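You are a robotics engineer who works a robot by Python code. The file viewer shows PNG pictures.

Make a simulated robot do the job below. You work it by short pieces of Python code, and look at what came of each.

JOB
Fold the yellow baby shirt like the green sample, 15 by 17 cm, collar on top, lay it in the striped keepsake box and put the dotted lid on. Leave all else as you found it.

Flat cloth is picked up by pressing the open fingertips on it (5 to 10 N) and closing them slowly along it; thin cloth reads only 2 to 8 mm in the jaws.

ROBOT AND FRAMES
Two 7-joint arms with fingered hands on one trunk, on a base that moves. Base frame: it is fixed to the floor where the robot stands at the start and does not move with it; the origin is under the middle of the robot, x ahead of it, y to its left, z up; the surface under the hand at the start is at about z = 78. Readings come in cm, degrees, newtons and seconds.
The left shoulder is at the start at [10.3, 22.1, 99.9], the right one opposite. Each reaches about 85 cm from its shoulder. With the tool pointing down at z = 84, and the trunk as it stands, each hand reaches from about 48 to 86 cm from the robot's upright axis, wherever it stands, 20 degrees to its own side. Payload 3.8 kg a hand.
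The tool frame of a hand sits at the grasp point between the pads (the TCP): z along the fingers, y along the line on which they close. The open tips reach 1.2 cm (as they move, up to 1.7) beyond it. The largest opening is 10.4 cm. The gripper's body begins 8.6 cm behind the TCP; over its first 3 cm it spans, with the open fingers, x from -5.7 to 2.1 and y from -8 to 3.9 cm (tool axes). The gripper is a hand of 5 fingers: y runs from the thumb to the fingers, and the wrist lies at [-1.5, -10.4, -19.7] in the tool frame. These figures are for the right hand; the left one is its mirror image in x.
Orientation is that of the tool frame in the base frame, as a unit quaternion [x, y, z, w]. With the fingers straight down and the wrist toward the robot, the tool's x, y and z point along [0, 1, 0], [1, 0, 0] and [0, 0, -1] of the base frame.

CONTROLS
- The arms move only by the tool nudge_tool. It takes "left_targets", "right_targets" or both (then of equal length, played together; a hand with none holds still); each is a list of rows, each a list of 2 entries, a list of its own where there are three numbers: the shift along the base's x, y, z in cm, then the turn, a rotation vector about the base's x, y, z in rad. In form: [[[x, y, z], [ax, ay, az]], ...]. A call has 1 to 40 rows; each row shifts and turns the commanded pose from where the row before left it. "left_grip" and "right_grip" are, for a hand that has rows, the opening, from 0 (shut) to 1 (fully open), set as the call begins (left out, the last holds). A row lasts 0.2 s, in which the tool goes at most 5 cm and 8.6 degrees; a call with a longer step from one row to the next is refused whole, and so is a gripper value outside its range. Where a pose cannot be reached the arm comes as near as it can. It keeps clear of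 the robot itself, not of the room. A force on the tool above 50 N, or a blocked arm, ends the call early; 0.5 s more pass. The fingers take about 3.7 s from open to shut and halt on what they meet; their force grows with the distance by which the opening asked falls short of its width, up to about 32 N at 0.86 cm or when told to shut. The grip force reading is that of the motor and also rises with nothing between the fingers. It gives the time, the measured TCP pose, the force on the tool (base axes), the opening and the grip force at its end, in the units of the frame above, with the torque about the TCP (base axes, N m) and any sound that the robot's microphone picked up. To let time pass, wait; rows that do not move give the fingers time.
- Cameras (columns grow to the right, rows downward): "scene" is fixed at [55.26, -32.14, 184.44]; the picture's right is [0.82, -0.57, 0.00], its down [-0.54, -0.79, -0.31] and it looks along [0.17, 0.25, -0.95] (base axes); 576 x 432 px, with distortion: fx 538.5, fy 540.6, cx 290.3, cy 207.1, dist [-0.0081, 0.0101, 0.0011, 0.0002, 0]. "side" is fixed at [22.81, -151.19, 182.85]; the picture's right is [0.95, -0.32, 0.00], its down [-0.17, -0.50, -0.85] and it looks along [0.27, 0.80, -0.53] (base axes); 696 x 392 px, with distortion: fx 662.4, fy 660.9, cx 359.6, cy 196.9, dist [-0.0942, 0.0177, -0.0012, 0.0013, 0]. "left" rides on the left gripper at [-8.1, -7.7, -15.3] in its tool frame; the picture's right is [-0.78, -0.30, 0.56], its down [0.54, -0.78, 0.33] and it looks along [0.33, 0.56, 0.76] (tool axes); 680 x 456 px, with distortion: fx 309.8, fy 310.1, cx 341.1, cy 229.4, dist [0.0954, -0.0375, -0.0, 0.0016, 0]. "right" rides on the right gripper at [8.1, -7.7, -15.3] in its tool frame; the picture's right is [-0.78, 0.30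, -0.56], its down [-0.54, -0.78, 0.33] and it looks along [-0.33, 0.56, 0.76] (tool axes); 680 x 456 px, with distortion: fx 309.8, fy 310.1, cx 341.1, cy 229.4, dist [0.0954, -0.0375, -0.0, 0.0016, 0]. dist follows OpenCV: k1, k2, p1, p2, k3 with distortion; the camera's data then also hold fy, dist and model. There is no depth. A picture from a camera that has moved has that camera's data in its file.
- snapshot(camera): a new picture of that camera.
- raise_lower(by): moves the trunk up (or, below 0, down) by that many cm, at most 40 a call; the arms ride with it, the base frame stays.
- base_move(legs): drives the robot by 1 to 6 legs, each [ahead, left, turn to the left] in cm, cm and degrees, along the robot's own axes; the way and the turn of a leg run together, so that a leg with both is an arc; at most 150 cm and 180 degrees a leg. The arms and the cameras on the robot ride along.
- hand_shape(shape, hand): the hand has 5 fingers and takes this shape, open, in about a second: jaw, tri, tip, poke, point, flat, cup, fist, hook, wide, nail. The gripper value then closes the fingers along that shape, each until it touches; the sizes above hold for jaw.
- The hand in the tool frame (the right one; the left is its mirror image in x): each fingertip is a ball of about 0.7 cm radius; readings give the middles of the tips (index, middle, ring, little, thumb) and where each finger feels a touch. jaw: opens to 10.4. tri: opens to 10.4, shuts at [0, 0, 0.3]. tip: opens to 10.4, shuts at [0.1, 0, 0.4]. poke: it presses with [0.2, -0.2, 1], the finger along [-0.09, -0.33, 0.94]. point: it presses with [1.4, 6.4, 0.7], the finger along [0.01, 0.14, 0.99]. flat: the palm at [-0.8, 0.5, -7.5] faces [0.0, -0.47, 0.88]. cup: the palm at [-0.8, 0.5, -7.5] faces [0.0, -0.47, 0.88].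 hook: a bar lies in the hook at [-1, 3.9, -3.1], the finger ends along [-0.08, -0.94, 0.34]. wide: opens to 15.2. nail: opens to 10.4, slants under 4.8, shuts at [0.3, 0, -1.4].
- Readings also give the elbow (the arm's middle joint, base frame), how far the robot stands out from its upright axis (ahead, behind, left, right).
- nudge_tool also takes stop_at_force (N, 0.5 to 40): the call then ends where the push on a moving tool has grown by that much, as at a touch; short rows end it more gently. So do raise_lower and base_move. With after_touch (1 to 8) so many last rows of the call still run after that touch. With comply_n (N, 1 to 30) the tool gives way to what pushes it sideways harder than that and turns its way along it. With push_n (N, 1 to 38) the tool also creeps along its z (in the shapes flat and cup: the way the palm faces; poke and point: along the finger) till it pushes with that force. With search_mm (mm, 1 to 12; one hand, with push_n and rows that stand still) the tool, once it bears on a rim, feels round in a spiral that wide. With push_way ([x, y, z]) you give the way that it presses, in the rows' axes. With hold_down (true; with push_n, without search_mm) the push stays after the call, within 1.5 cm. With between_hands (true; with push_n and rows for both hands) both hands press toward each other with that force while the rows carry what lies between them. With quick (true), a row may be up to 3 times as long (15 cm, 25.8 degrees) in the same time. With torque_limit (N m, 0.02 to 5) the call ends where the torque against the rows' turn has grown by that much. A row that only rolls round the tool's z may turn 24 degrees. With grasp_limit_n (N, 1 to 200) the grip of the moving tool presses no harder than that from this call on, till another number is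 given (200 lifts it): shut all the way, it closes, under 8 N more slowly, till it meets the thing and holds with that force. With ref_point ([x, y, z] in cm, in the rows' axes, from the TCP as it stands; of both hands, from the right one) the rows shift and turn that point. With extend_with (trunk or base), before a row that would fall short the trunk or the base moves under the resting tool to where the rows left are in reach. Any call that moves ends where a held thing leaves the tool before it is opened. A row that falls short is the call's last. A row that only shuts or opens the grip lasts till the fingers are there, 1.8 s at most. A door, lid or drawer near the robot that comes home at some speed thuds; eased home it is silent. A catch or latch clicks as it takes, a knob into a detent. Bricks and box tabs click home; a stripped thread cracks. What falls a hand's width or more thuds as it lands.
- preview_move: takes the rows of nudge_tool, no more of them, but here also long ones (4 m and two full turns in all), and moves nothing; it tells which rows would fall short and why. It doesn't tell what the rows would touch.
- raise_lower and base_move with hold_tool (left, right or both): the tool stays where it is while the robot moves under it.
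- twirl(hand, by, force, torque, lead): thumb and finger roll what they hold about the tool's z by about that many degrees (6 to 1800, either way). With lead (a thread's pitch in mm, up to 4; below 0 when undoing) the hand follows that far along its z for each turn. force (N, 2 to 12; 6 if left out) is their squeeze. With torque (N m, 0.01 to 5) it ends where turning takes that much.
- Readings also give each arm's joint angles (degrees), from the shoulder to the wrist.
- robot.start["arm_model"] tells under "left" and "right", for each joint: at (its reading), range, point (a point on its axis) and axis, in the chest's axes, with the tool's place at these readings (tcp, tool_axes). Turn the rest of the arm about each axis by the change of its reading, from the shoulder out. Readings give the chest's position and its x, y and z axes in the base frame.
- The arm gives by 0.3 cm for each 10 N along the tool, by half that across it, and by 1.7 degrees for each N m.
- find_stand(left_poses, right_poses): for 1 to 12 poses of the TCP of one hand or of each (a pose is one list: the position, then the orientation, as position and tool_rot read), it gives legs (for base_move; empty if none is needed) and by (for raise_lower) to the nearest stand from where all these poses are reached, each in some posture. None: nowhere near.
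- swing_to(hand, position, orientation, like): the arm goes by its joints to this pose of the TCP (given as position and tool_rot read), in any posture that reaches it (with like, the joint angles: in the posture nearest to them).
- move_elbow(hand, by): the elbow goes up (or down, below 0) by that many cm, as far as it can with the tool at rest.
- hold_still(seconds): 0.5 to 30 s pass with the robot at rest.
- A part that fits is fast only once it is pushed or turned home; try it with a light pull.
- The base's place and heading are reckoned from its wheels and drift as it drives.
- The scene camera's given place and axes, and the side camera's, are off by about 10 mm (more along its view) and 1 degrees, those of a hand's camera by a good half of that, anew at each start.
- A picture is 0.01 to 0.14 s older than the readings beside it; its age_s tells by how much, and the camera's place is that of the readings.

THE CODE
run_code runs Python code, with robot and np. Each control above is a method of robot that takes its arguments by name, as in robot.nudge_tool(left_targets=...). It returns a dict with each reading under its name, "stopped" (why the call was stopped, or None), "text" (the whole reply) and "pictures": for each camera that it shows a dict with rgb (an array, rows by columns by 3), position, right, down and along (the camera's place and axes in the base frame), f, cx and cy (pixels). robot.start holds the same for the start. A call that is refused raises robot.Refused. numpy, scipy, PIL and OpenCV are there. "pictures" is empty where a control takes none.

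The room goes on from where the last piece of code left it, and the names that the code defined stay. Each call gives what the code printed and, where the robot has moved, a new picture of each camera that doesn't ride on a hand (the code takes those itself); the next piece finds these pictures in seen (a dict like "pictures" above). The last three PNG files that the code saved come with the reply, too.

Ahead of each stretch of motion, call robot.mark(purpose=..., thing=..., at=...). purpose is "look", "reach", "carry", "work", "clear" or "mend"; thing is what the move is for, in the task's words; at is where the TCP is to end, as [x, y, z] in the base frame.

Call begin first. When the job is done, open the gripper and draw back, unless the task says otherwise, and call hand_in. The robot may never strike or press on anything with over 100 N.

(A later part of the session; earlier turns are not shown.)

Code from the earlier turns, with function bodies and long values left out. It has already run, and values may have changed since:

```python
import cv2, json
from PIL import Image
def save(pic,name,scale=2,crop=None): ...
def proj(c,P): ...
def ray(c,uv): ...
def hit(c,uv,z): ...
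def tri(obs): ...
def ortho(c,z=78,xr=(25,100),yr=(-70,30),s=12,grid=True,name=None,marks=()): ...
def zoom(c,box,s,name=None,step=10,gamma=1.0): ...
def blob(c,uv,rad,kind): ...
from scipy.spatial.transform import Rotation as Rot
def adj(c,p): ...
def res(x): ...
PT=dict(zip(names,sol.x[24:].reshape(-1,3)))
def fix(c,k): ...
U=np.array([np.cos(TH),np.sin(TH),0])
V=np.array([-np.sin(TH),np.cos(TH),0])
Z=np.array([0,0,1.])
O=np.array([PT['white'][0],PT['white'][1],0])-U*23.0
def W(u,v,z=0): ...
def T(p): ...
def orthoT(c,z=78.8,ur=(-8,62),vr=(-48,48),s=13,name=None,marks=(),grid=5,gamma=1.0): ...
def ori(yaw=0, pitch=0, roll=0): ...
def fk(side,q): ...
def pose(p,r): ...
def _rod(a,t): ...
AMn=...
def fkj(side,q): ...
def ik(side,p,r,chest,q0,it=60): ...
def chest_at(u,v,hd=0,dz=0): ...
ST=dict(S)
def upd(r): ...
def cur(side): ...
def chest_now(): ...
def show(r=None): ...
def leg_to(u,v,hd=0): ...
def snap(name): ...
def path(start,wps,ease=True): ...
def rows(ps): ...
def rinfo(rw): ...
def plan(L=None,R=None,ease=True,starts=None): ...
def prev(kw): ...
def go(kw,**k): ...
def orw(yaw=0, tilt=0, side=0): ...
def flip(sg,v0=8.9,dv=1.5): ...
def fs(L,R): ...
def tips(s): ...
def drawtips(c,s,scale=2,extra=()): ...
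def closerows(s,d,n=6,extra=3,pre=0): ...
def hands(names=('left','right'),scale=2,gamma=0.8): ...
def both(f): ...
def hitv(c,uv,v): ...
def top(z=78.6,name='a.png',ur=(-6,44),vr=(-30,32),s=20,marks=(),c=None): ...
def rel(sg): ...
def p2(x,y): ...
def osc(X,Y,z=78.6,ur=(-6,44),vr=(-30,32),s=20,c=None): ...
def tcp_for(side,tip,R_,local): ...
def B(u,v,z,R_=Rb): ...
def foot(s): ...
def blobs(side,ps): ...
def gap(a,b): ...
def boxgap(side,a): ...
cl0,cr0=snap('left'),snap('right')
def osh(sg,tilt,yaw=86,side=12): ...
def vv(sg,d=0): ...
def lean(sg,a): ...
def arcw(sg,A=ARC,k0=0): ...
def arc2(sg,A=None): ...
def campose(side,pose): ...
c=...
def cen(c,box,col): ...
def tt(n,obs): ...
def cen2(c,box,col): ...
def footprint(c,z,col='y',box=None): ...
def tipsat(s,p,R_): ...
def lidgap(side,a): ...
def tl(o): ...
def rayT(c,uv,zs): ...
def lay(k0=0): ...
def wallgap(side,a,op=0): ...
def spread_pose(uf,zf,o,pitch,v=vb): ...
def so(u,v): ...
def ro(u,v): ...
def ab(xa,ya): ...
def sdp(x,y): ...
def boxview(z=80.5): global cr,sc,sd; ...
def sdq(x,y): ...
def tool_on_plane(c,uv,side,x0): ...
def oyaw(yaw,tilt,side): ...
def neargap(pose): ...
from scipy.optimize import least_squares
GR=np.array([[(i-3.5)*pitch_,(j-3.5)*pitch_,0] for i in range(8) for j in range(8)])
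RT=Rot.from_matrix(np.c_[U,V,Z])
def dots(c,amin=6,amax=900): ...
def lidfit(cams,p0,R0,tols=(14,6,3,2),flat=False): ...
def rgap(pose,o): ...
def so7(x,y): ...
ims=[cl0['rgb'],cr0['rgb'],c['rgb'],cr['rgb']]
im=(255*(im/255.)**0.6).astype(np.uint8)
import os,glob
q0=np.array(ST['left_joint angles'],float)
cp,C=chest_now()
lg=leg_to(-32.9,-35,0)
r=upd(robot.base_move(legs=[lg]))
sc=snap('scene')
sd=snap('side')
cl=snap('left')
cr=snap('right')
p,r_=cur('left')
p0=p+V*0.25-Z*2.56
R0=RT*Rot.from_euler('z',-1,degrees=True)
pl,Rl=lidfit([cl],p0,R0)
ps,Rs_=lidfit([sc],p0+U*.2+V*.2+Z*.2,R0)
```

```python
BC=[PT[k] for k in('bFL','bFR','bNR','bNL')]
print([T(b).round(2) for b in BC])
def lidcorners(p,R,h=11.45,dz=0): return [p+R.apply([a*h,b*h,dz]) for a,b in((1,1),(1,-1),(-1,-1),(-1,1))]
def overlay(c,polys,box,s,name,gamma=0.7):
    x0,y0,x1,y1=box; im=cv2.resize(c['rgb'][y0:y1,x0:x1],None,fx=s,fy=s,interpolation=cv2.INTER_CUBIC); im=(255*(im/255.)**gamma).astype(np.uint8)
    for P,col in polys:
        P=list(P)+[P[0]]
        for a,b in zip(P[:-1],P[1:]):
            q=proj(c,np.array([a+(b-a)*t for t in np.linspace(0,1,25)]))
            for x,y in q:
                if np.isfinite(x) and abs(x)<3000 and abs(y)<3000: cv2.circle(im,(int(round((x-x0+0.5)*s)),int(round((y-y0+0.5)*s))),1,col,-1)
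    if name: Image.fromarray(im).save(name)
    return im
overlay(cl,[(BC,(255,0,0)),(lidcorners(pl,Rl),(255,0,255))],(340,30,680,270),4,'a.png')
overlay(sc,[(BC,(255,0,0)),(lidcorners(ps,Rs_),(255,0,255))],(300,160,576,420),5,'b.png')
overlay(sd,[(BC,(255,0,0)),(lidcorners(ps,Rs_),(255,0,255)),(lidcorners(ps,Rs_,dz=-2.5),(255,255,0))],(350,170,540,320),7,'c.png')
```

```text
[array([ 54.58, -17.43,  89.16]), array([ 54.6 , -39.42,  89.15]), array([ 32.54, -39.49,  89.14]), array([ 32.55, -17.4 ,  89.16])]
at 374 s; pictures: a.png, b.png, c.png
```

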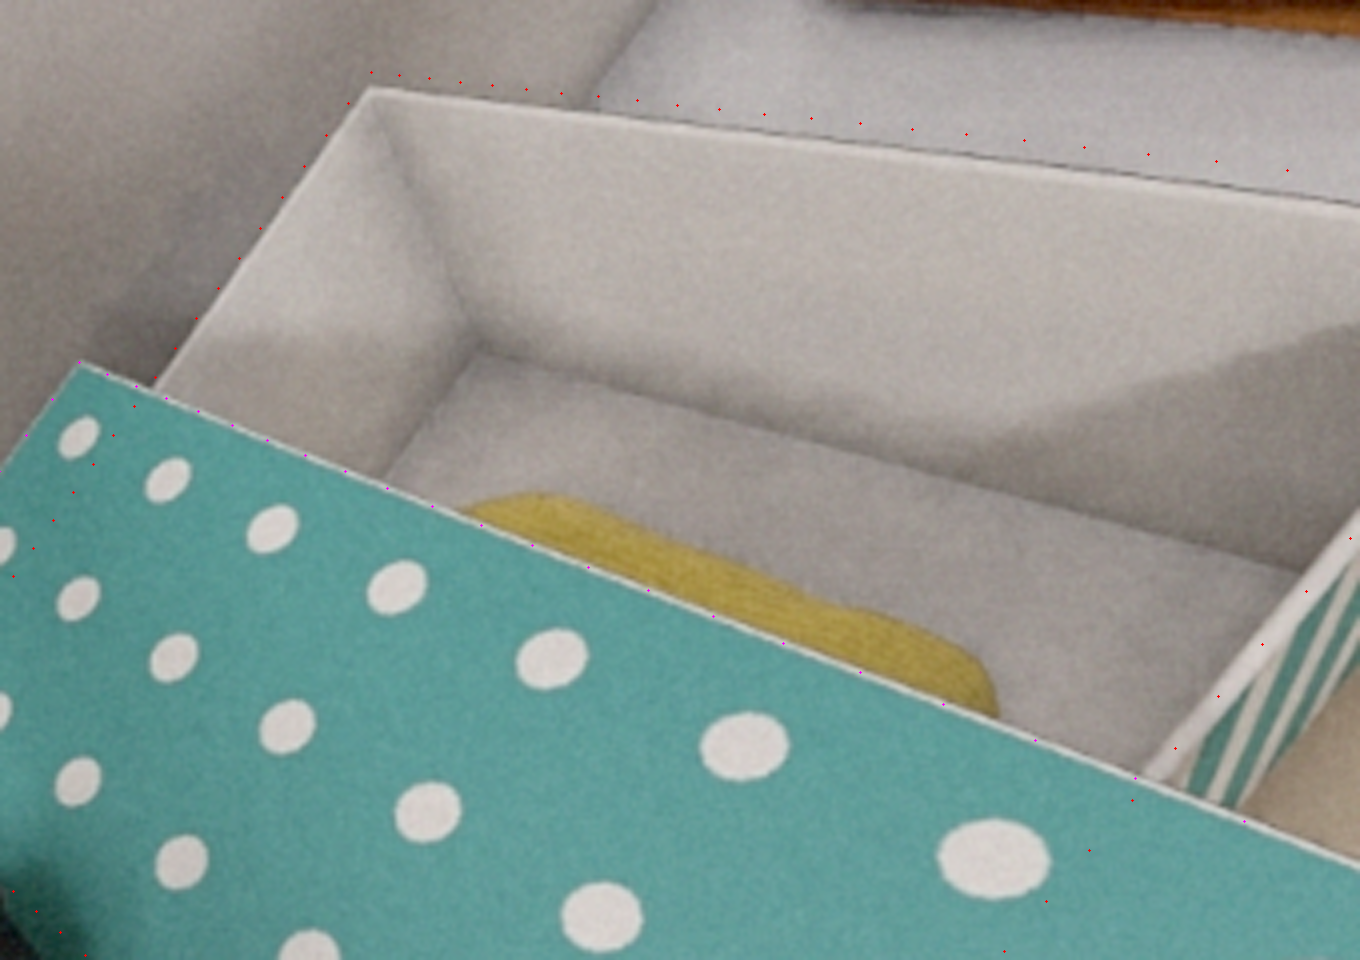

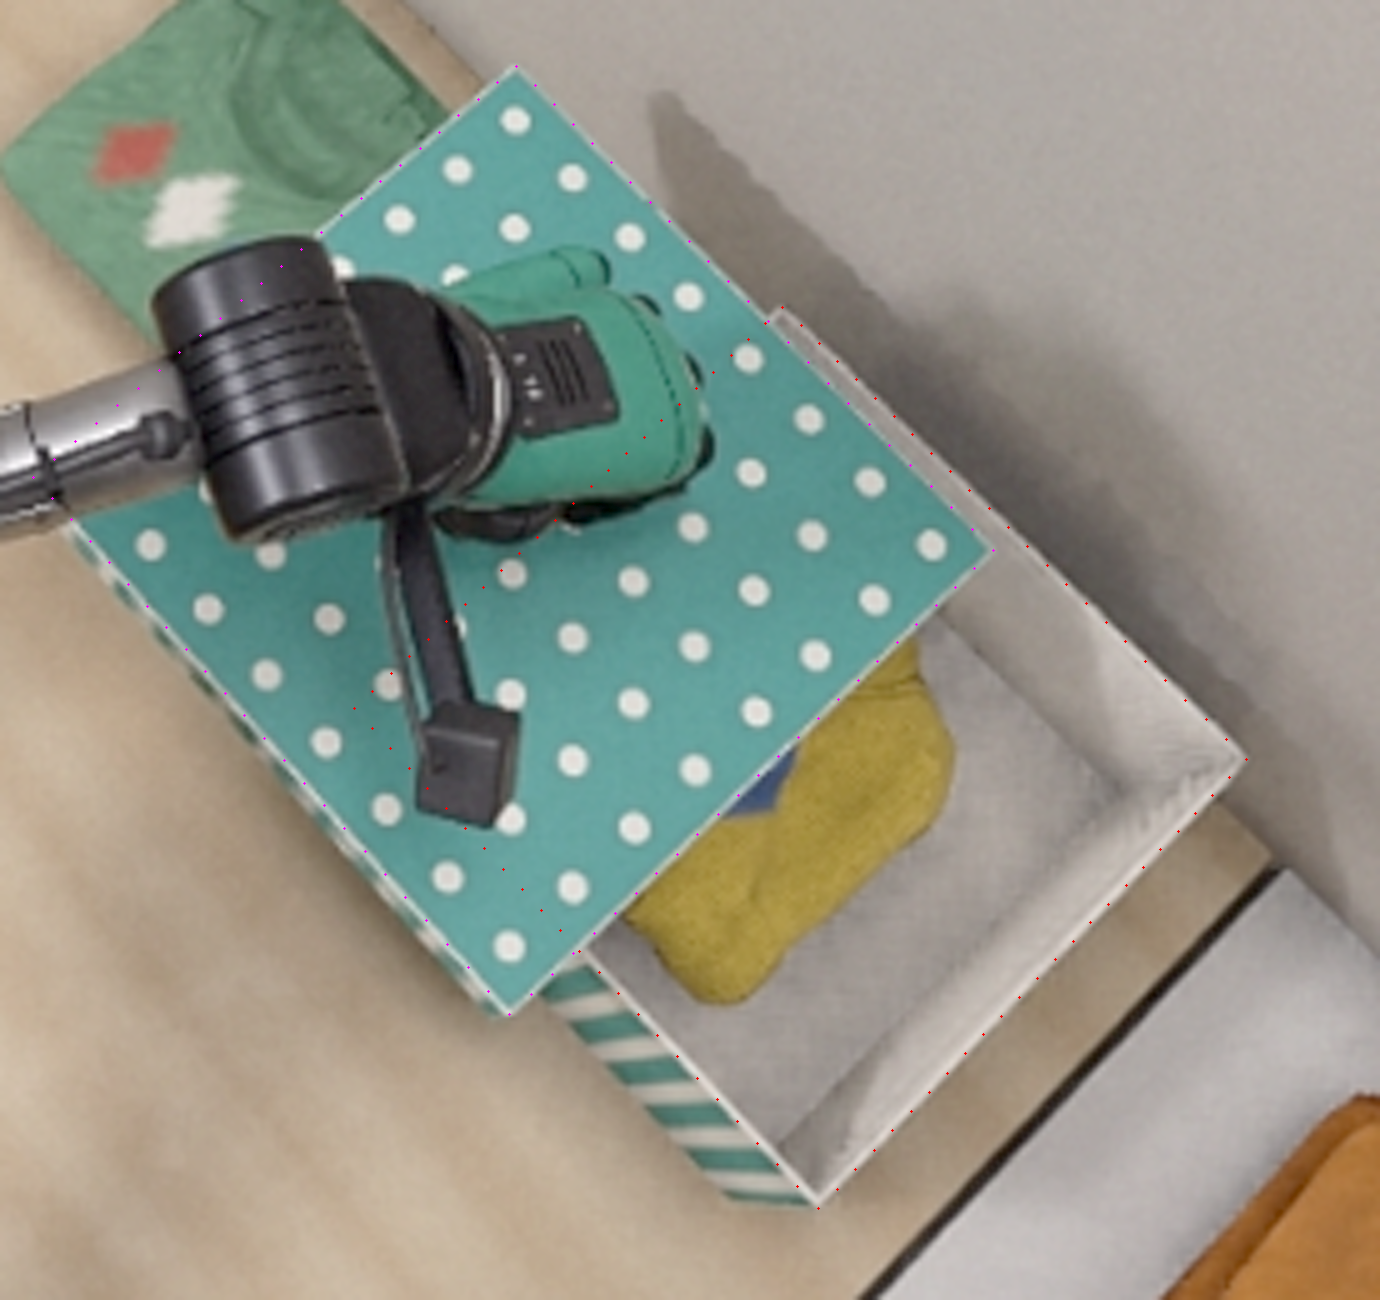

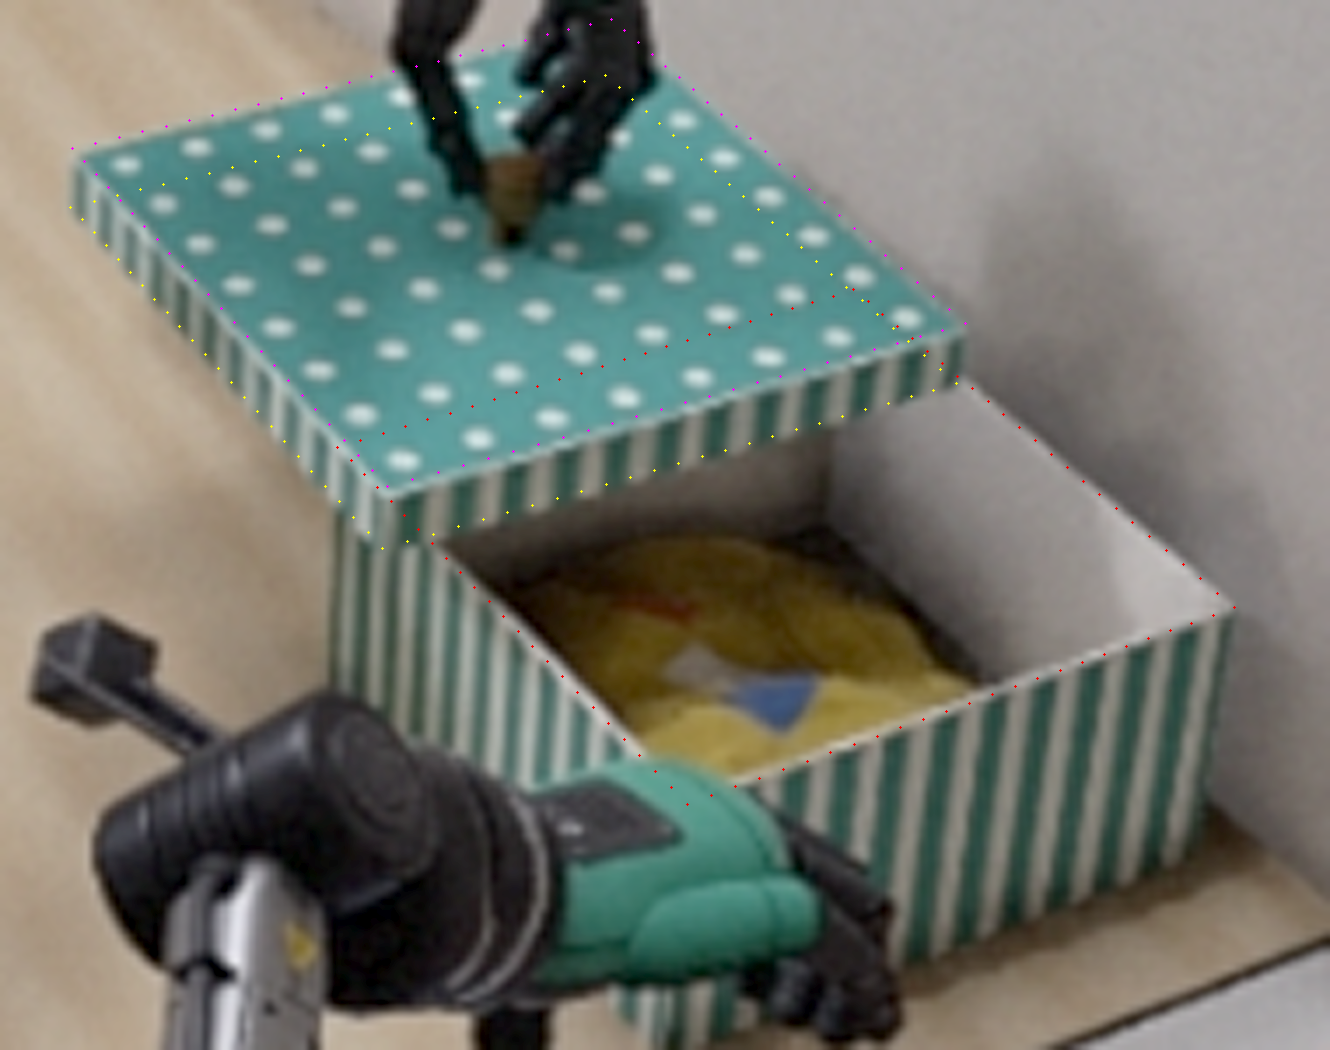

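```python
from scipy.ndimage import map_coordinates
def sdots(c,P,rad=2.5):
    # refine dot centres near predicted places (small dots)
    im=c['rgb'][...,0].astype(float); out=[];idx=[]
    q=proj(c,P); G=c['rgb'].astype(float)
    for i,(x,y) in enumerate(q):
        ok=True
        for it in range(4):
            xs,ys=np.meshgrid(np.arange(-4,4.01,0.5),np.arange(-3,3.01,0.5))
            v=map_coordinates(im,[y+ys,x+xs],order=1); m=(xs/4)**2+(ys/3)**2<=1; ring=m&((xs/4)**2+(ys/3)**2>0.7)
            g=map_coordinates(G[...,1],[y+ys,x+xs],order=1)
            bg=np.median(v[ring]); w=np.clip(v-bg-8,0,None)*m
            if w.max()<40 or (v[ring]/g[ring]).max()>0.75 or g[ring].min()<0.75*np.median(g[ring]): ok=(it<3) and w.sum()>0
            if w.sum()==0: ok=False;break
            x+= (w*xs).sum()/w.sum(); y+=(w*ys).sum()/w.sum()
        if ok and np.hypot(x-q[i,0],y-q[i,1])<rad: out.append([x,y]); idx.append(i)
    return np.array(out),np.array(idx)
def lidfit2(sc,sd,p0,R0):
    p1,R1=lidfit([sc],p0,R0)
    d=dots(sc); q=proj(sc,p1+R1.apply(GR)); dist=np.linalg.norm(d[:,None]-q[None],axis=-1); j=dist.argmin(1); ok=dist.min(1)<1.0
    d2,j2=sdots(sd,p1+R1.apply(GR))
    def pts(x): return p1+x[:3]+(Rot.from_rotvec(x[3:])*R1).apply(GR)
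    f=lambda x:np.r_[(proj(sc,pts(x)[j[ok]])-d[ok]).ravel(),(proj(sd,pts(x)[j2])-d2).ravel()]
    s=least_squares(f,np.zeros(6),loss='soft_l1',f_scale=0.3); x=s.x; R_=Rot.from_rotvec(x[3:])*R1
    print('joint',T(p1+x[:3]).round(2),np.degrees((RT.inv()*R_).as_rotvec()).round(2),'n',ok.sum(),len(j2),'rms',np.sqrt(np.mean(s.fun**2)).round(2)); return p1+x[:3],R_
pj,Rj=lidfit2(sc,sd,ps,Rs_)
# rim in the left camera (told frame): edge points read from the zoom
E={'right':[(420,92),(700,124),(1000,160),(1340,202)],'far':[(355,103),(260,235),(165,372)]}
for k,v in E.items():
    print(k,[T(hit(cl,(340+x/4-0.5,30+y/4-0.5),88.85)).round(2).tolist() for x,y in v])
print('near',[T(hit(cl,(340+x/4-0.5,30+y/4-0.5),88.85)).round(2).tolist() for x,y in [(1355,545),(1260,665),(1170,780)]])
bc=np.mean(BC,0); print(T(bc))
p,r_=cur('left')
dR=RT*Rj.inv()
tgt=bc+Z*(2.5+1.0)
pn=tgt+dR.apply(p-pj); rn=dR*r_
print(T(pn), np.degrees(RT.inv().apply(dR.as_rotvec())))
mid=p+(pn-p)*np.array([0.75,0.75,0.35])
kw=plan(L=[(5,mid,Rot.from_rotvec(dR.as_rotvec()*0.75)*r_),(9,pn,rn)]); print(np.round([k[0] for k in kw['left_targets']],2)); _=prev(kw)
```

```text
lid [ 39.84 -16.41  95.35] rot about u,v,z [ 0.77  1.19 -0.83] n [36] rms 0.15
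joint [ 39.9  -16.41  95.08] [ 1.1   0.8  -0.82] n 35 45 rms 0.11
right [[53.03, -39.27, 88.85], [45.76, -39.3, 88.85], [40.13, -39.27, 88.85], [35.4, -39.28, 88.85]]
far [[54.71, -38.76, 88.85], [54.76, -34.82, 88.85], [54.69, -30.6, 88.85]]
near [[32.48, -34.05, 88.85], [32.44, -31.96, 88.85], [32.38, -29.94, 88.85]]
[ 43.57 -28.43  89.15]
[ 43.38 -28.41  95.1 ] [-1.1  -0.8   0.82]
[[ 0.34 -0.72 -0.05]
 [ 0.85 -1.79 -0.13]
 [ 1.08 -2.27 -0.19]
 [ 1.03 -2.18 -0.23]
 [ 0.72 -1.51 -0.24]
 [ 0.47 -0.99 -0.38]
 [ 0.43 -0.91 -0.53]
 [ 0.32 -0.66 -0.47]
 [ 0.12 -0.26 -0.2 ]]
{'left_targets': (9, np.float64(2.52), np.float64(0.3))}
every row is in reach
left fingertips at the last pose, as now bent (base frame): [[87.7, -38.4, 94.8], [88.2, -36.8, 94.7], [88.1, -35.1, 95.1], [88.6, -33.5, 96.3], [85.1, -37.1, 94.8]]
at 374 s; pictures: scene, side
```

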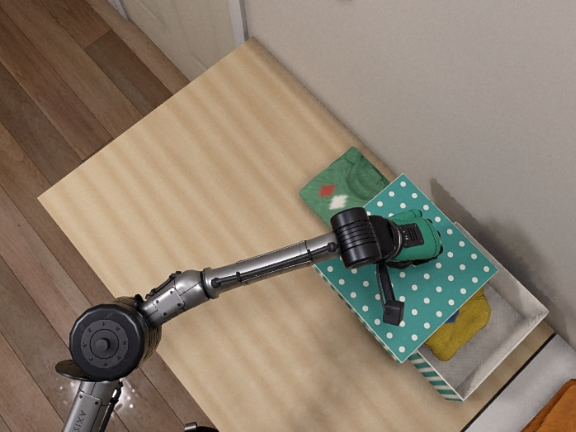

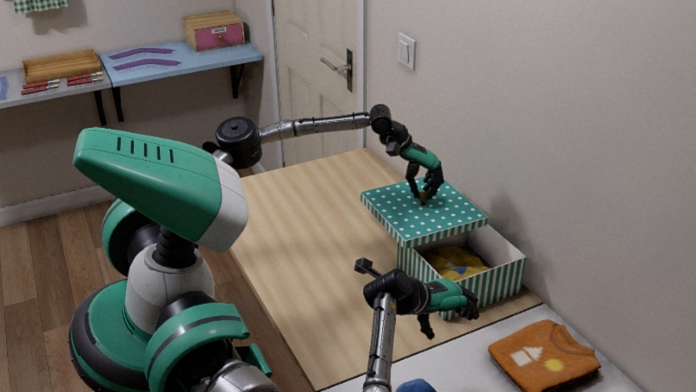

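```python
robot.mark(purpose='carry',thing='dotted lid',at=[float(x) for x in (pn-Z*3.3).round(1)])
r=go(kw)
sc=snap('scene'); sd=snap('side'); cl=snap('left'); cr=snap('right')
p,r_=cur('left')
pl,Rl=lidfit([cl],tgt+np.array([0,0,-0.1]),RT)
pj,Rj=lidfit2(sc,sd,tgt,RT)
overlay(cr,[(BC,(255,0,0)),(lidcorners(pj,Rj,dz=-2.5),(255,255,0))],(0,0,340,220),4,'a.png')
overlay(sc,[(BC,(255,0,0)),(lidcorners(pj,Rj),(255,0,255))],(340,190,576,420),5,'b.png')
overlay(sd,[(BC,(255,0,0)),(lidcorners(pj,Rj),(255,0,255)),(lidcorners(pj,Rj,dz=-2.5),(255,255,0))],(380,180,540,320),8,'c.png')
print(T(bc-pj+O)[:2],(bc-pj)[2])
```

```text
stopped: None t 375.8 
left T [ 43.33 -28.38  95.08] F [-0.3, -0.4, -1.4] w 1.28 gf 19.8 q [ 117.   12. -102.   41.  103.  -55.    6.] elb [  3.85  -9.5  111.9 ]
right T [ 20.53 -55.54  96.13] F [0.4, 0.1, -0.3] w 6.3 gf 0.0 q [120.  76. -93. 132.  59. -64.  54.] elb [-14.54 -84.5  108.39]
lid [ 43.36 -28.25  92.47] rot about u,v,z [-0.48 -0.2   2.05] n [34] rms 0.22
lid [ 43.44 -28.4   92.93] rot about u,v,z [-0.75  0.23  1.82] n [35] rms 0.23
code116:13: RuntimeWarning: divide by zero encountered in divide
  if w.max()<40 or (v[ring]/g[ring]).max()>0.75 or g[ring].min()<0.75*np.median(g[ring]): ok=(it<3) and w.sum()>0
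joint [ 43.52 -28.44  92.6 ] [-0.55 -0.18  1.87] n 33 46 rms 0.16
[0.05 0.  ] -3.446202372943418
at 376 s; pictures: scene, side, a.png, b.png, c.png
```

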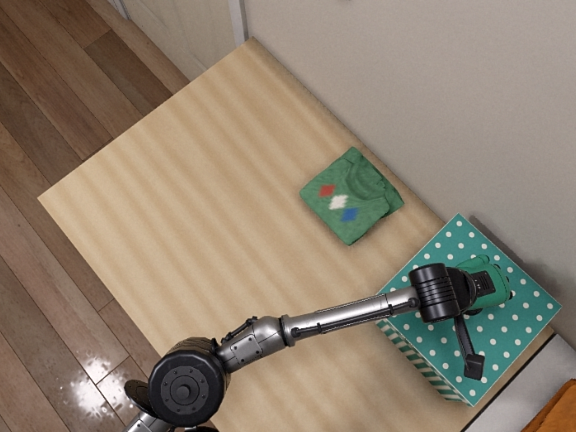

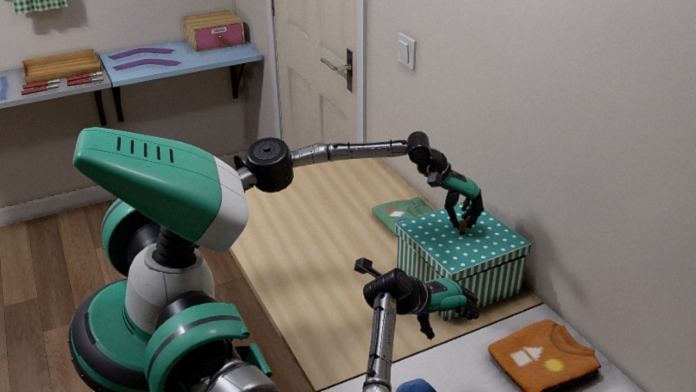

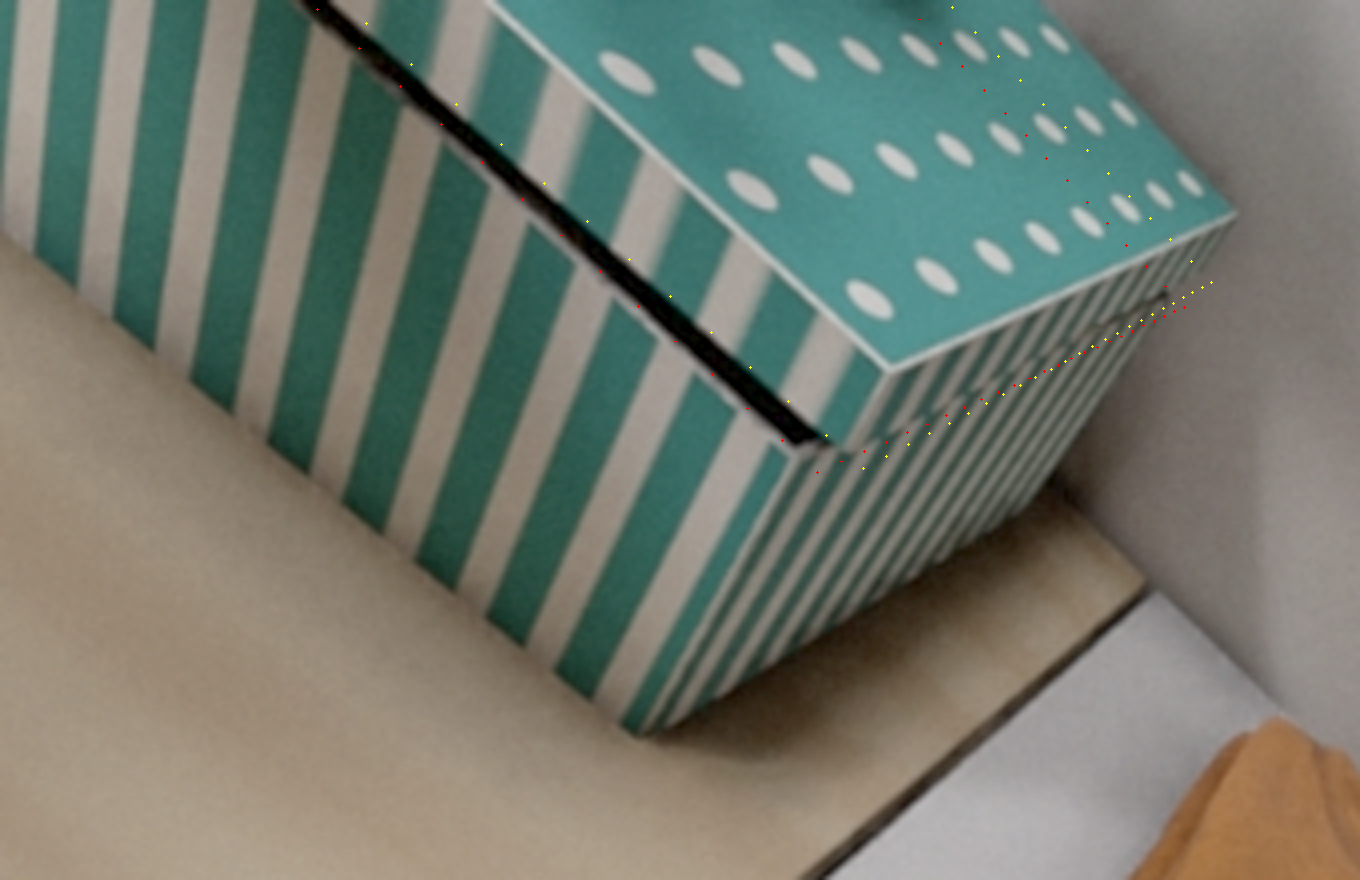

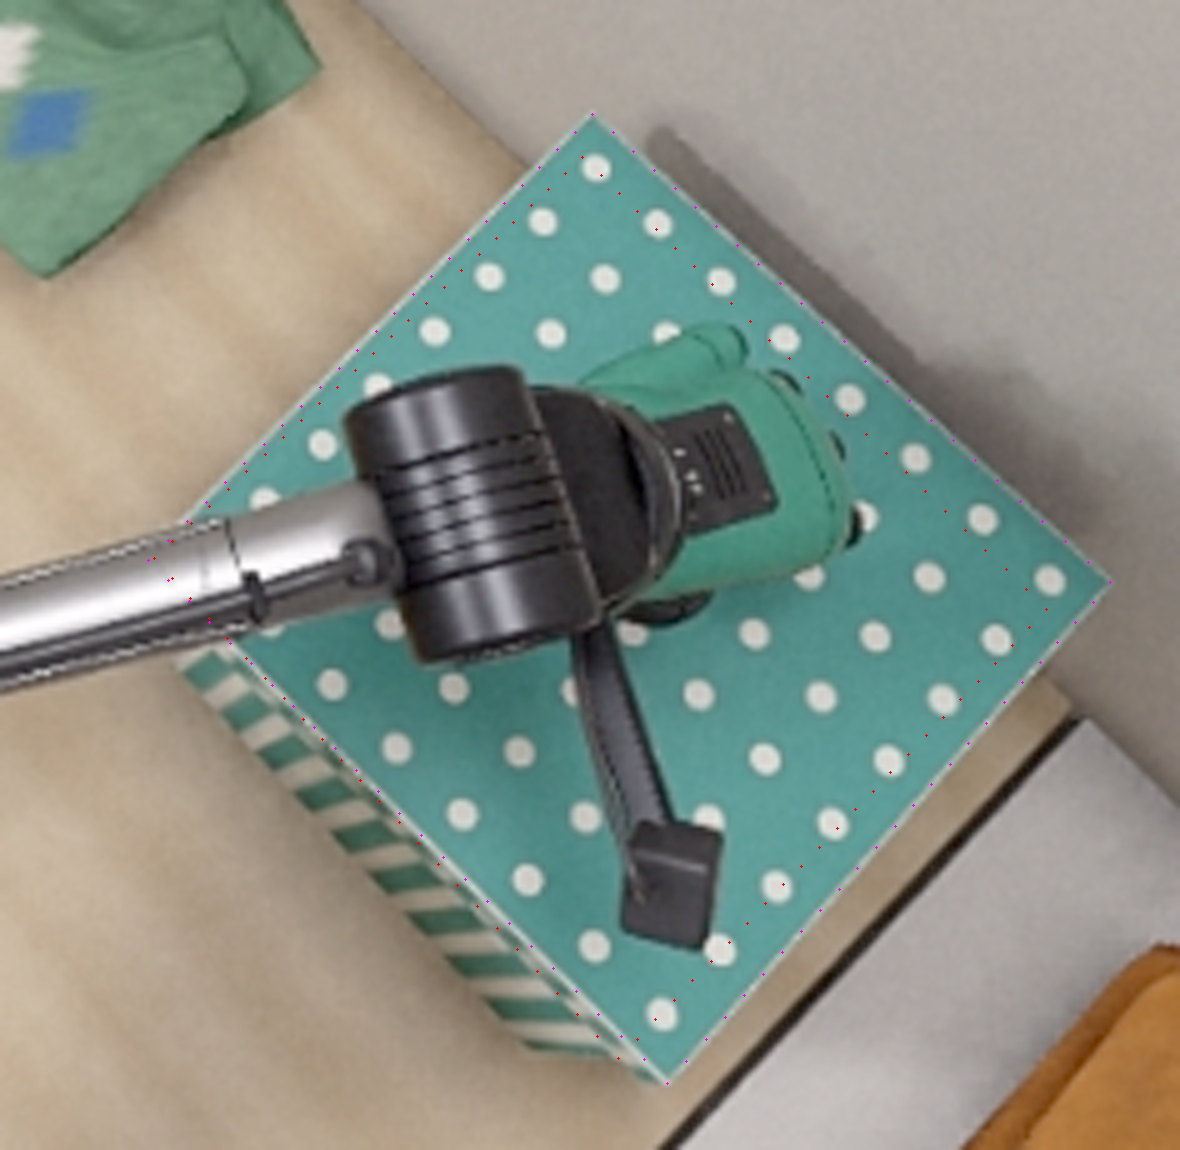

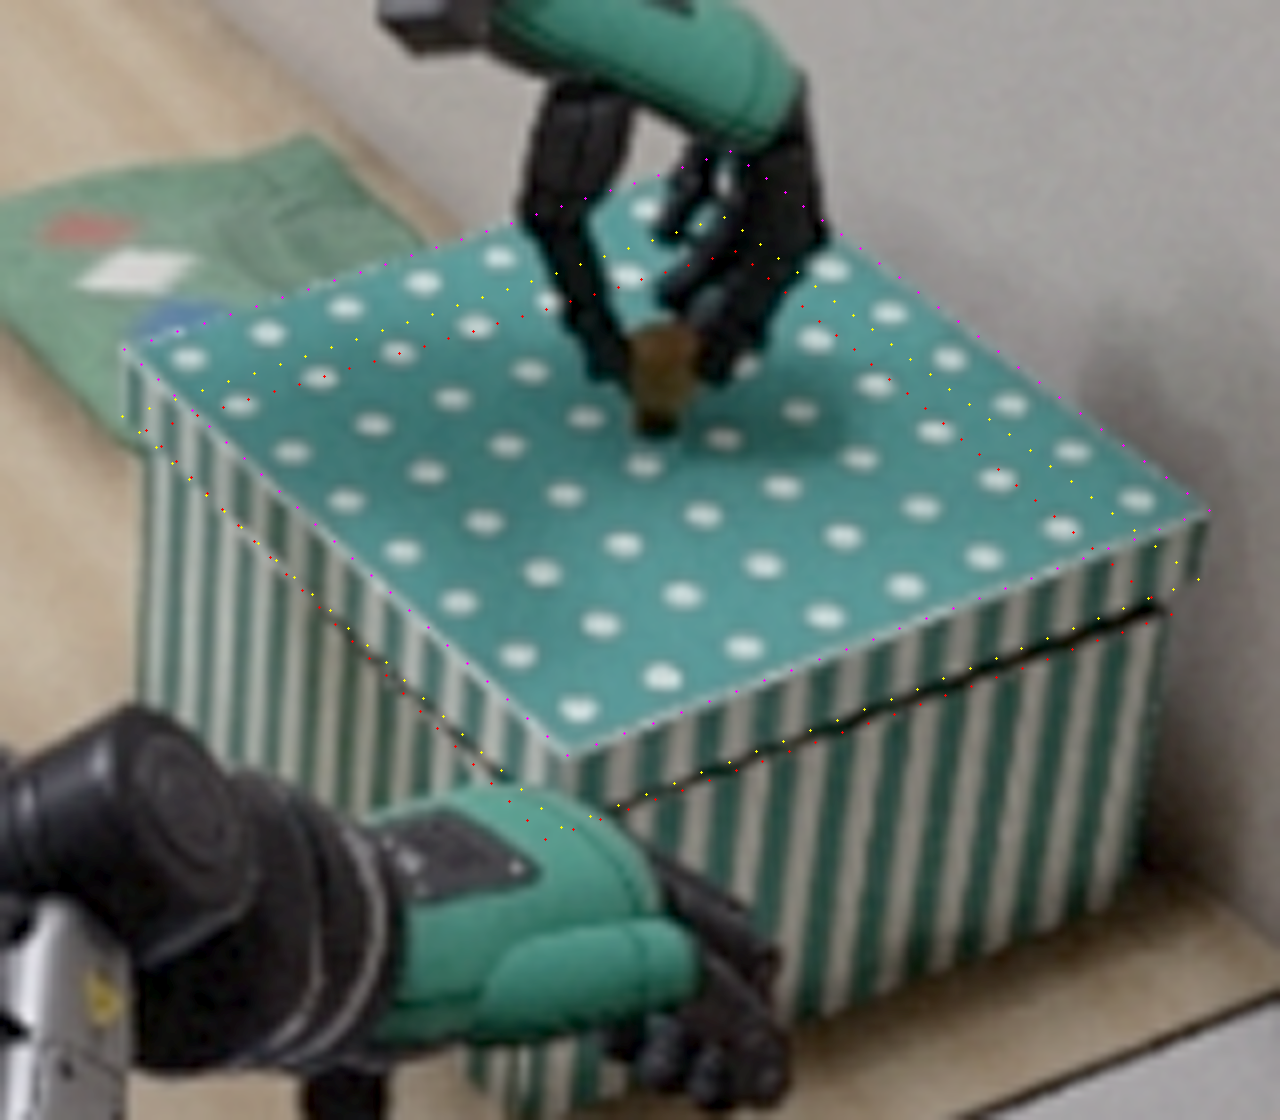

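```python
print('hand vs aim',np.degrees(RT.inv().apply((r_*rn.inv()).as_rotvec())).round(2), (T(p)-T(pn)).round(2))
print(ST['left_fingertips'],ST.get('left_touch'),ST['left_wrist_torque'])
print(r['text'])
for i in range(2):
    cl=snap('left'); pl,Rl=lidfit([cl],pl,Rl)
sc=snap('scene'); sd=snap('side'); pj,Rj=lidfit2(sc,sd,tgt,RT)
zoom(cl,(260,220,420,380),6,'a.png',step=0,gamma=0.5)
```

```text
hand vs aim [-0.35 -0.12  0.17] [-0.05  0.03 -0.02]
[[-0.56, 1.35, 0.48], [1.17, 1.4, 0.32], [2.69, 0.86, -0.03], [4.35, 0.9, -1.21], [-0.08, -1.49, 0.26]] [[-0.25, 1.11, 0.39], [0.87, 1.02, 0.47], None, None, [0.07, -1.06, 0.35]] [0.04, -0.03, 0.04]
t: 375.8
left_position: [86.55, -37.44, 95.08]
left_tool_rot: [0.793, 0.609, -0.002, 0.014]
left_wrist_force: [-0.3, -0.4, -1.4]
left_wrist_torque: [0.04, -0.03, 0.04]
left_grip_width: 1.28
left_finger_force: 19.8
left_shape: jaw
left_fingertips: [[-0.56, 1.35, 0.48], [1.17, 1.4, 0.32], [2.69, 0.86, -0.03], [4.35, 0.9, -1.21], [-0.08, -1.49, 0.26]]
left_touch: [[-0.25, 1.11, 0.39], [0.87, 1.02, 0.47], -, -, [0.07, -1.06, 0.35]]
left_joint angles: [117.4, 11.6, -102.5, 40.8, 103.4, -55.4, 5.5]
left_elbow: [44.71, -24.61, 111.9]
right_position: [68.01, -67.68, 96.13]
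right_tool_rot: [0.577, 0.806, 0.092, 0.094]
right_wrist_force: [0.4, 0.1, -0.3]
right_wrist_torque: [-0.02, 0.05, 0.04]
right_grip_width: 6.3
right_finger_force: 0.0
right_shape: jaw
right_fingertips: [[0.57, 3.81, 0.39], [-1.13, 3.77, 0.43], [-2.73, 3.83, 0.2], [-4.3, 4.05, -1.17], [-0.02, -3.86, 0.3]]
right_joint angles: [119.6, 75.9, -92.7, 131.9, 59.3, -63.6, 53.5]
right_elbow: [37.61, -101.5, 108.39]
left joints allow a turn about the tool's z of: [20.0, -50.0]
trunk travel left (down, up): [-14.7, 30.9]
robot x, y, heading: [12.59, -54.65, 9.1]
stands out: [82.0, 39.0, 35.0, 56.0]
chest position: [16.6, -54.46, 106.82]
chest axes: [[0.9573, 0.1488, -0.2479], [-0.1536, 0.9881, 0.0001], [0.245, 0.0379, 0.9688]]
lid [ 43.36 -28.25  92.47] rot about u,v,z [-0.49 -0.19  2.05] n [34] rms 0.22
lid [ 43.36 -28.25  92.47] rot about u,v,z [-0.47 -0.21  2.04] n [33] rms 0.2
lid [ 43.44 -28.4   92.93] rot about u,v,z [-0.71  0.28  1.83] n [34] rms 0.19
joint [ 43.52 -28.44  92.59] [-0.55 -0.16  1.88] n 33 47 rms 0.16
at 376 s; pictures: a.png
```

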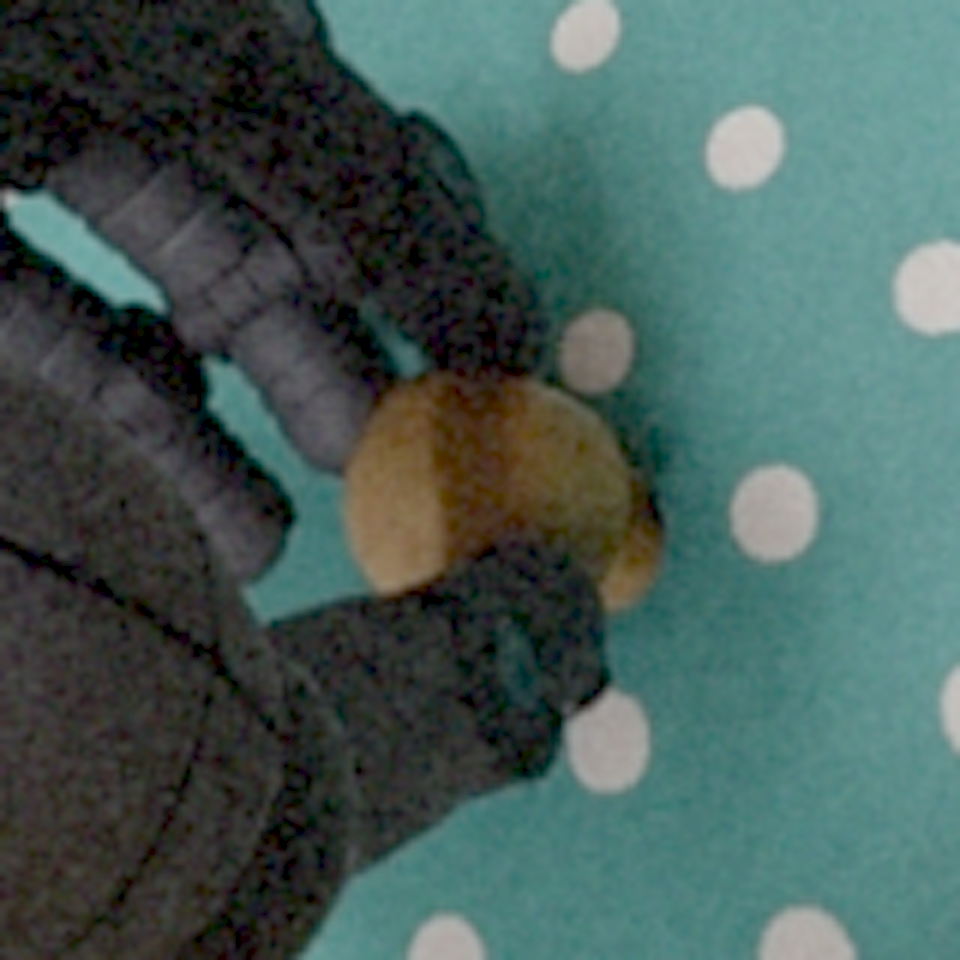

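```python
def aim(pj,Rj,ztop,yaw=0):
    p,r_=cur('left'); dR=RT*Rot.from_euler('z',yaw,degrees=True)*Rj.inv(); t=np.r_[bc[:2],ztop]
    return t+dR.apply(p-pj),dR*r_
pn,rn=aim(pj,Rj,89.15+2.5+0.45,-0.2)
kw=plan(L=[(3,pn,rn)]); print(kw)
r=go(kw,stop_at_force=4)
def meas():
    global sc,sd,cl,cr,pl,Rl,pj,Rj
    sc=snap('scene'); sd=snap('side'); cl=snap('left'); cr=snap('right'); p,r_=cur('left')
    g=p+U*0.19-V*0.05-Z*2.5
    pj,Rj=lidfit2(sc,sd,g,RT); pl,Rl=lidfit([cl],pj-U*0.16+V*0.19-Z*0.13,Rj)
    print('hand vs aim',np.degrees(RT.inv().apply((r_*rn.inv()).as_rotvec())).round(2),(T(p)-T(pn)).round(2),' lid in hand',np.degrees((r_.inv()*Rl).as_euler('zyx')).round(2), r_.inv().apply(pl-p).round(2))
    print('box - lid',T(bc-pj+O)[:2].round(2),'top over rim',round(pj[2]-89.15,2))
print('before: lid in hand',np.degrees((r_.inv()*Rl).as_euler('zyx')).round(2))
meas()
overlay(cr,[],(0,0,340,220),4,'a.png')
overlay(sd,[],(380,180,540,320),8,'c.png')
```

```text
{'left_targets': [[[0.016, -0.001, -0.128], [0.00235, 0.0011, -0.00939]], [[0.029, -0.002, -0.237], [0.00436, 0.00203, -0.01744]], [[0.016, -0.001, -0.128], [0.00235, 0.0011, -0.00939]]]}
stopped: None t 376.8 
left T [ 43.45 -28.34  94.57] F [-0.2, 0.1, -1.4] w 1.28 gf 20.1 q [ 116.   11. -102.   39.  104.  -56.    2.] elb [  4.05 -10.02 111.41]
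right T [ 20.5  -55.5   96.11] F [0.2, -0.1, 0.0] w 6.3 gf 0.0 q [120.  76. -93. 132.  59. -64.  54.] elb [-14.55 -84.49 108.29]
before: lid in hand [ -64.5    -0.81 -179.25]
lid [ 43.58 -28.36  92.41] rot about u,v,z [0.25 0.17 0.05] n [35] rms 0.23
joint [ 43.64 -28.4   92.12] [ 0.61 -0.21  0.1 ] n 33 45 rms 0.18
lid [ 43.49 -28.19  91.97] rot about u,v,z [ 0.77 -0.35  0.11] n [33] rms 0.2
hand vs aim [ 0.33 -0.11  0.04] [ 0.06  0.05 -0.02]  lid in hand [ -64.39   -1.24 -179.27] [ 0.18 -0.06  2.6 ]
box - lid [-0.07 -0.04] top over rim 2.97
at 377 s; pictures: scene, side, a.png, c.png
```

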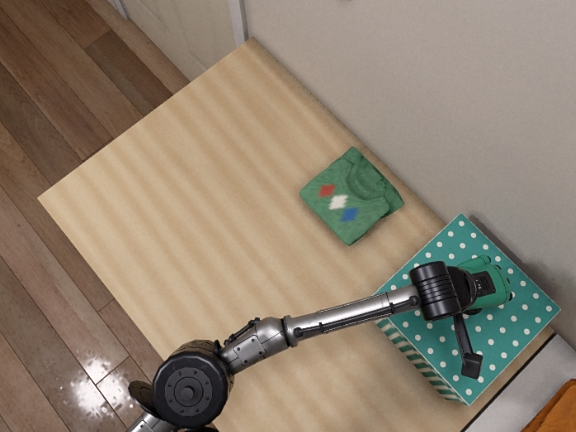

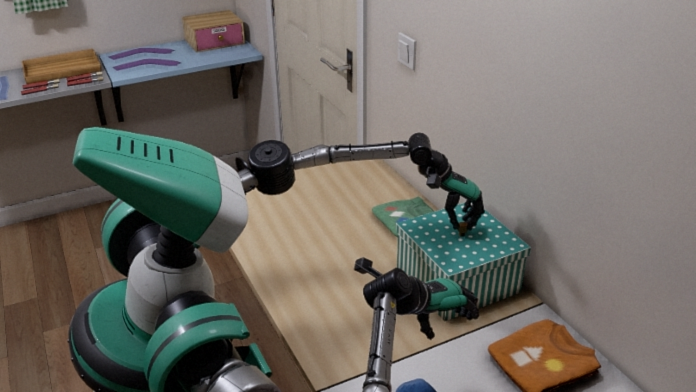

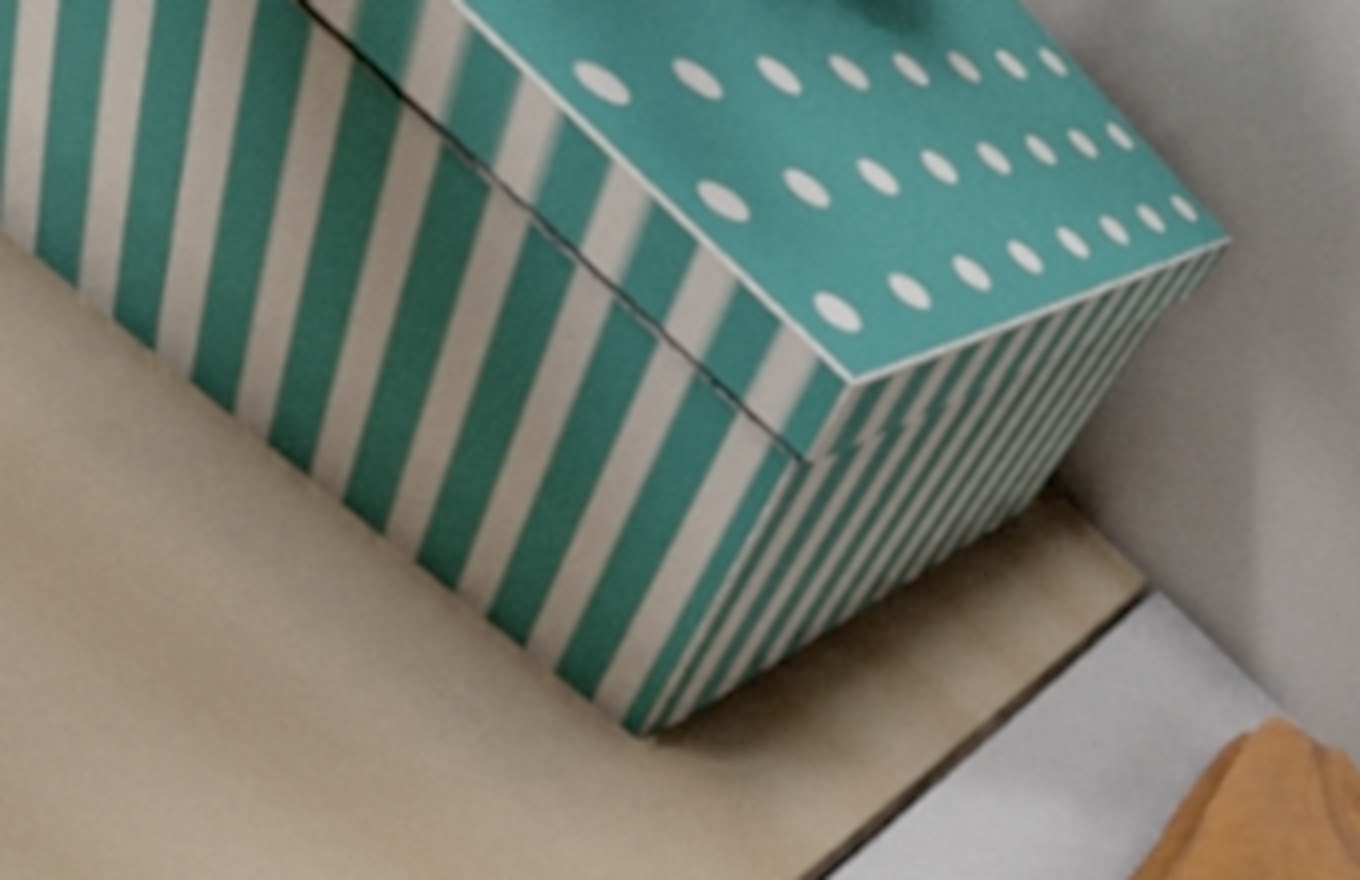

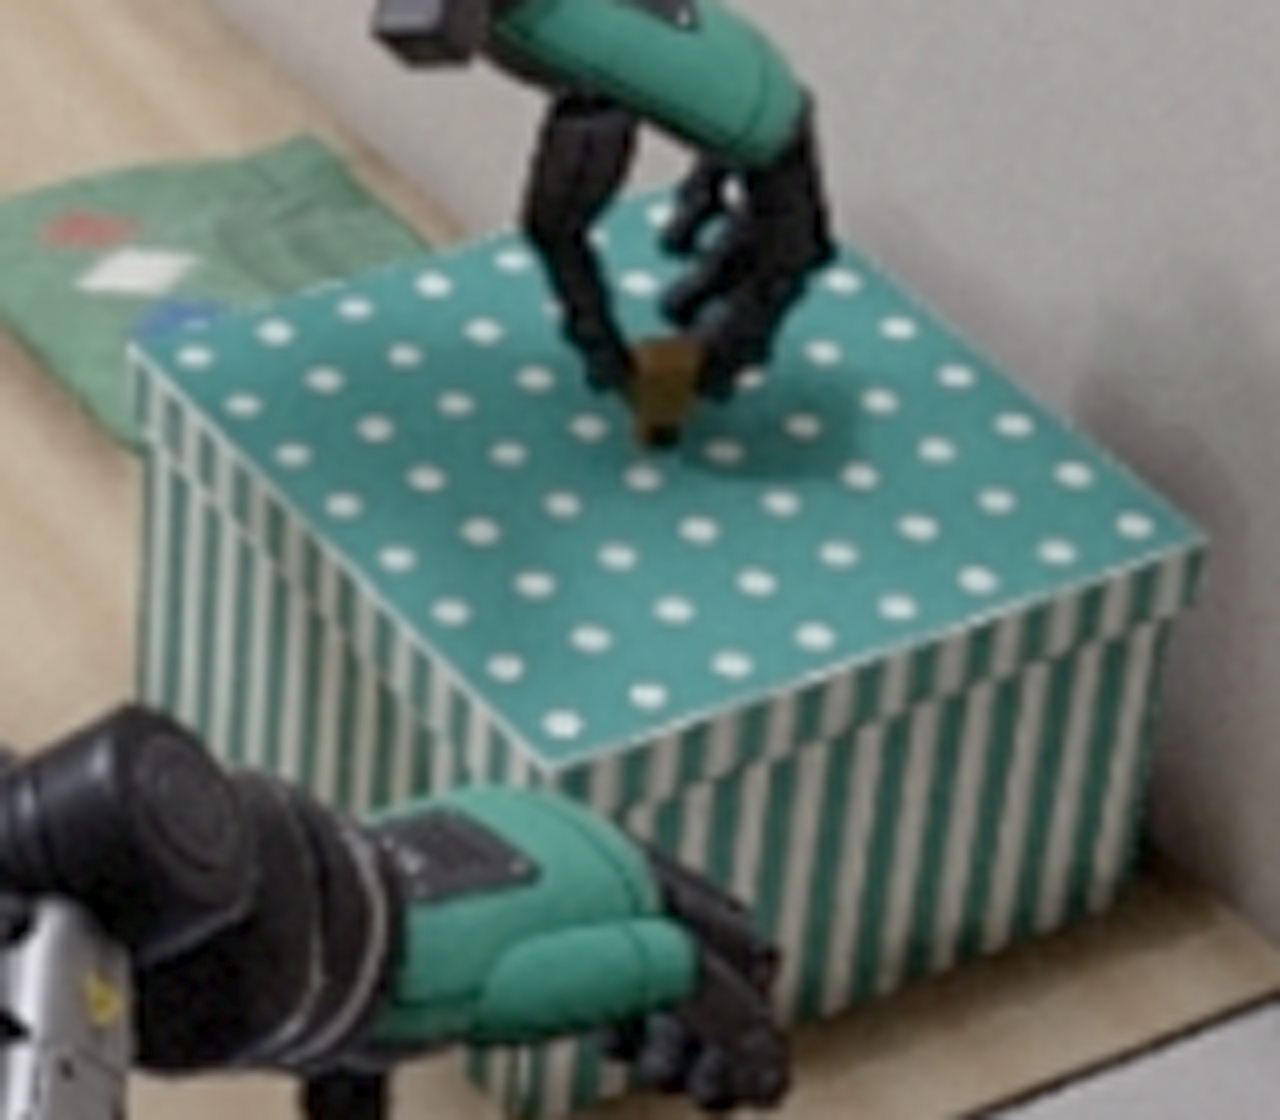

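```python
p,r_=cur('left')
d=-U*0.06-V*0.04; rv=(-U*0.35+V*0.1-Z*0.1)*np.pi/180
rowsL=[[list(map(float,d-Z*0.15)),list(map(float,rv))]]+[[[0,0,-0.2],[0,0,0]]]*3+[[[0,0,-0.35],[0,0,0]]]*5+[[[0,0,-0.15],[0,0,0]]]*4
robot.mark(purpose='carry',thing='dotted lid',at=[float(x) for x in (p+d-Z*2.67).round(1)])
pn=p+d-Z*2.67; rn=Rot.from_rotvec(rv)*r_
r=go({'left_targets':rowsL},stop_at_force=5)
print([l for l in r['text'].split('\n') if 'sound' in l.lower() or 'stop' in l.lower() or 'torque' in l])
meas()
overlay(cr,[],(0,0,340,220),4,'a.png')
overlay(sd,[(BC,(255,0,0))],(380,180,540,320),8,'c.png')
```

```text
stopped: stopped in row 13 (left hand): the force on the tool changed by as much as was asked; the commanded pose now lies on the row's line, as far along as the tool got t 379.9 
left T [ 43.36 -28.44  92.08] F [0.1, -0.3, -0.4] w 1.28 gf 20.0 q [ 114.   12. -101.   40.  103.  -54.    2.] elb [  4.22  -9.56 110.19]
right T [ 20.48 -55.49  96.11] F [0.4, 0.2, 0.0] w 6.3 gf 0.1 q [120.  76. -93. 132.  59. -64.  54.] elb [-14.55 -84.49 108.29]
['left_wrist_torque: [0.02, -0.02, 0.04]', 'right_wrist_torque: [-0.05, 0.07, 0.03]', "stopped in row 13 (left hand): the force on the tool changed by as much as was asked; the commanded pose now lies on the row's line, as far along as the tool got"]
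lid [ 43.51 -28.44  89.94] rot about u,v,z [-0.19  0.14 -0.68] n [36] rms 0.22
joint [ 43.59 -28.48  89.63] [ 0.22 -0.21 -0.62] n 35 47 rms 0.18
lid [ 43.42 -28.26  89.46] rot about u,v,z [ 0.33 -0.39 -0.58] n [33] rms 0.19
hand vs aim [-0.02  0.35 -0.32] [-0.03 -0.06  0.18]  lid in hand [ -64.68   -1.38 -179.74] [ 0.23 -0.05  2.62]
box - lid [-0.02  0.04] top over rim 0.48
at 380 s; pictures: scene, side, a.png, c.png
```

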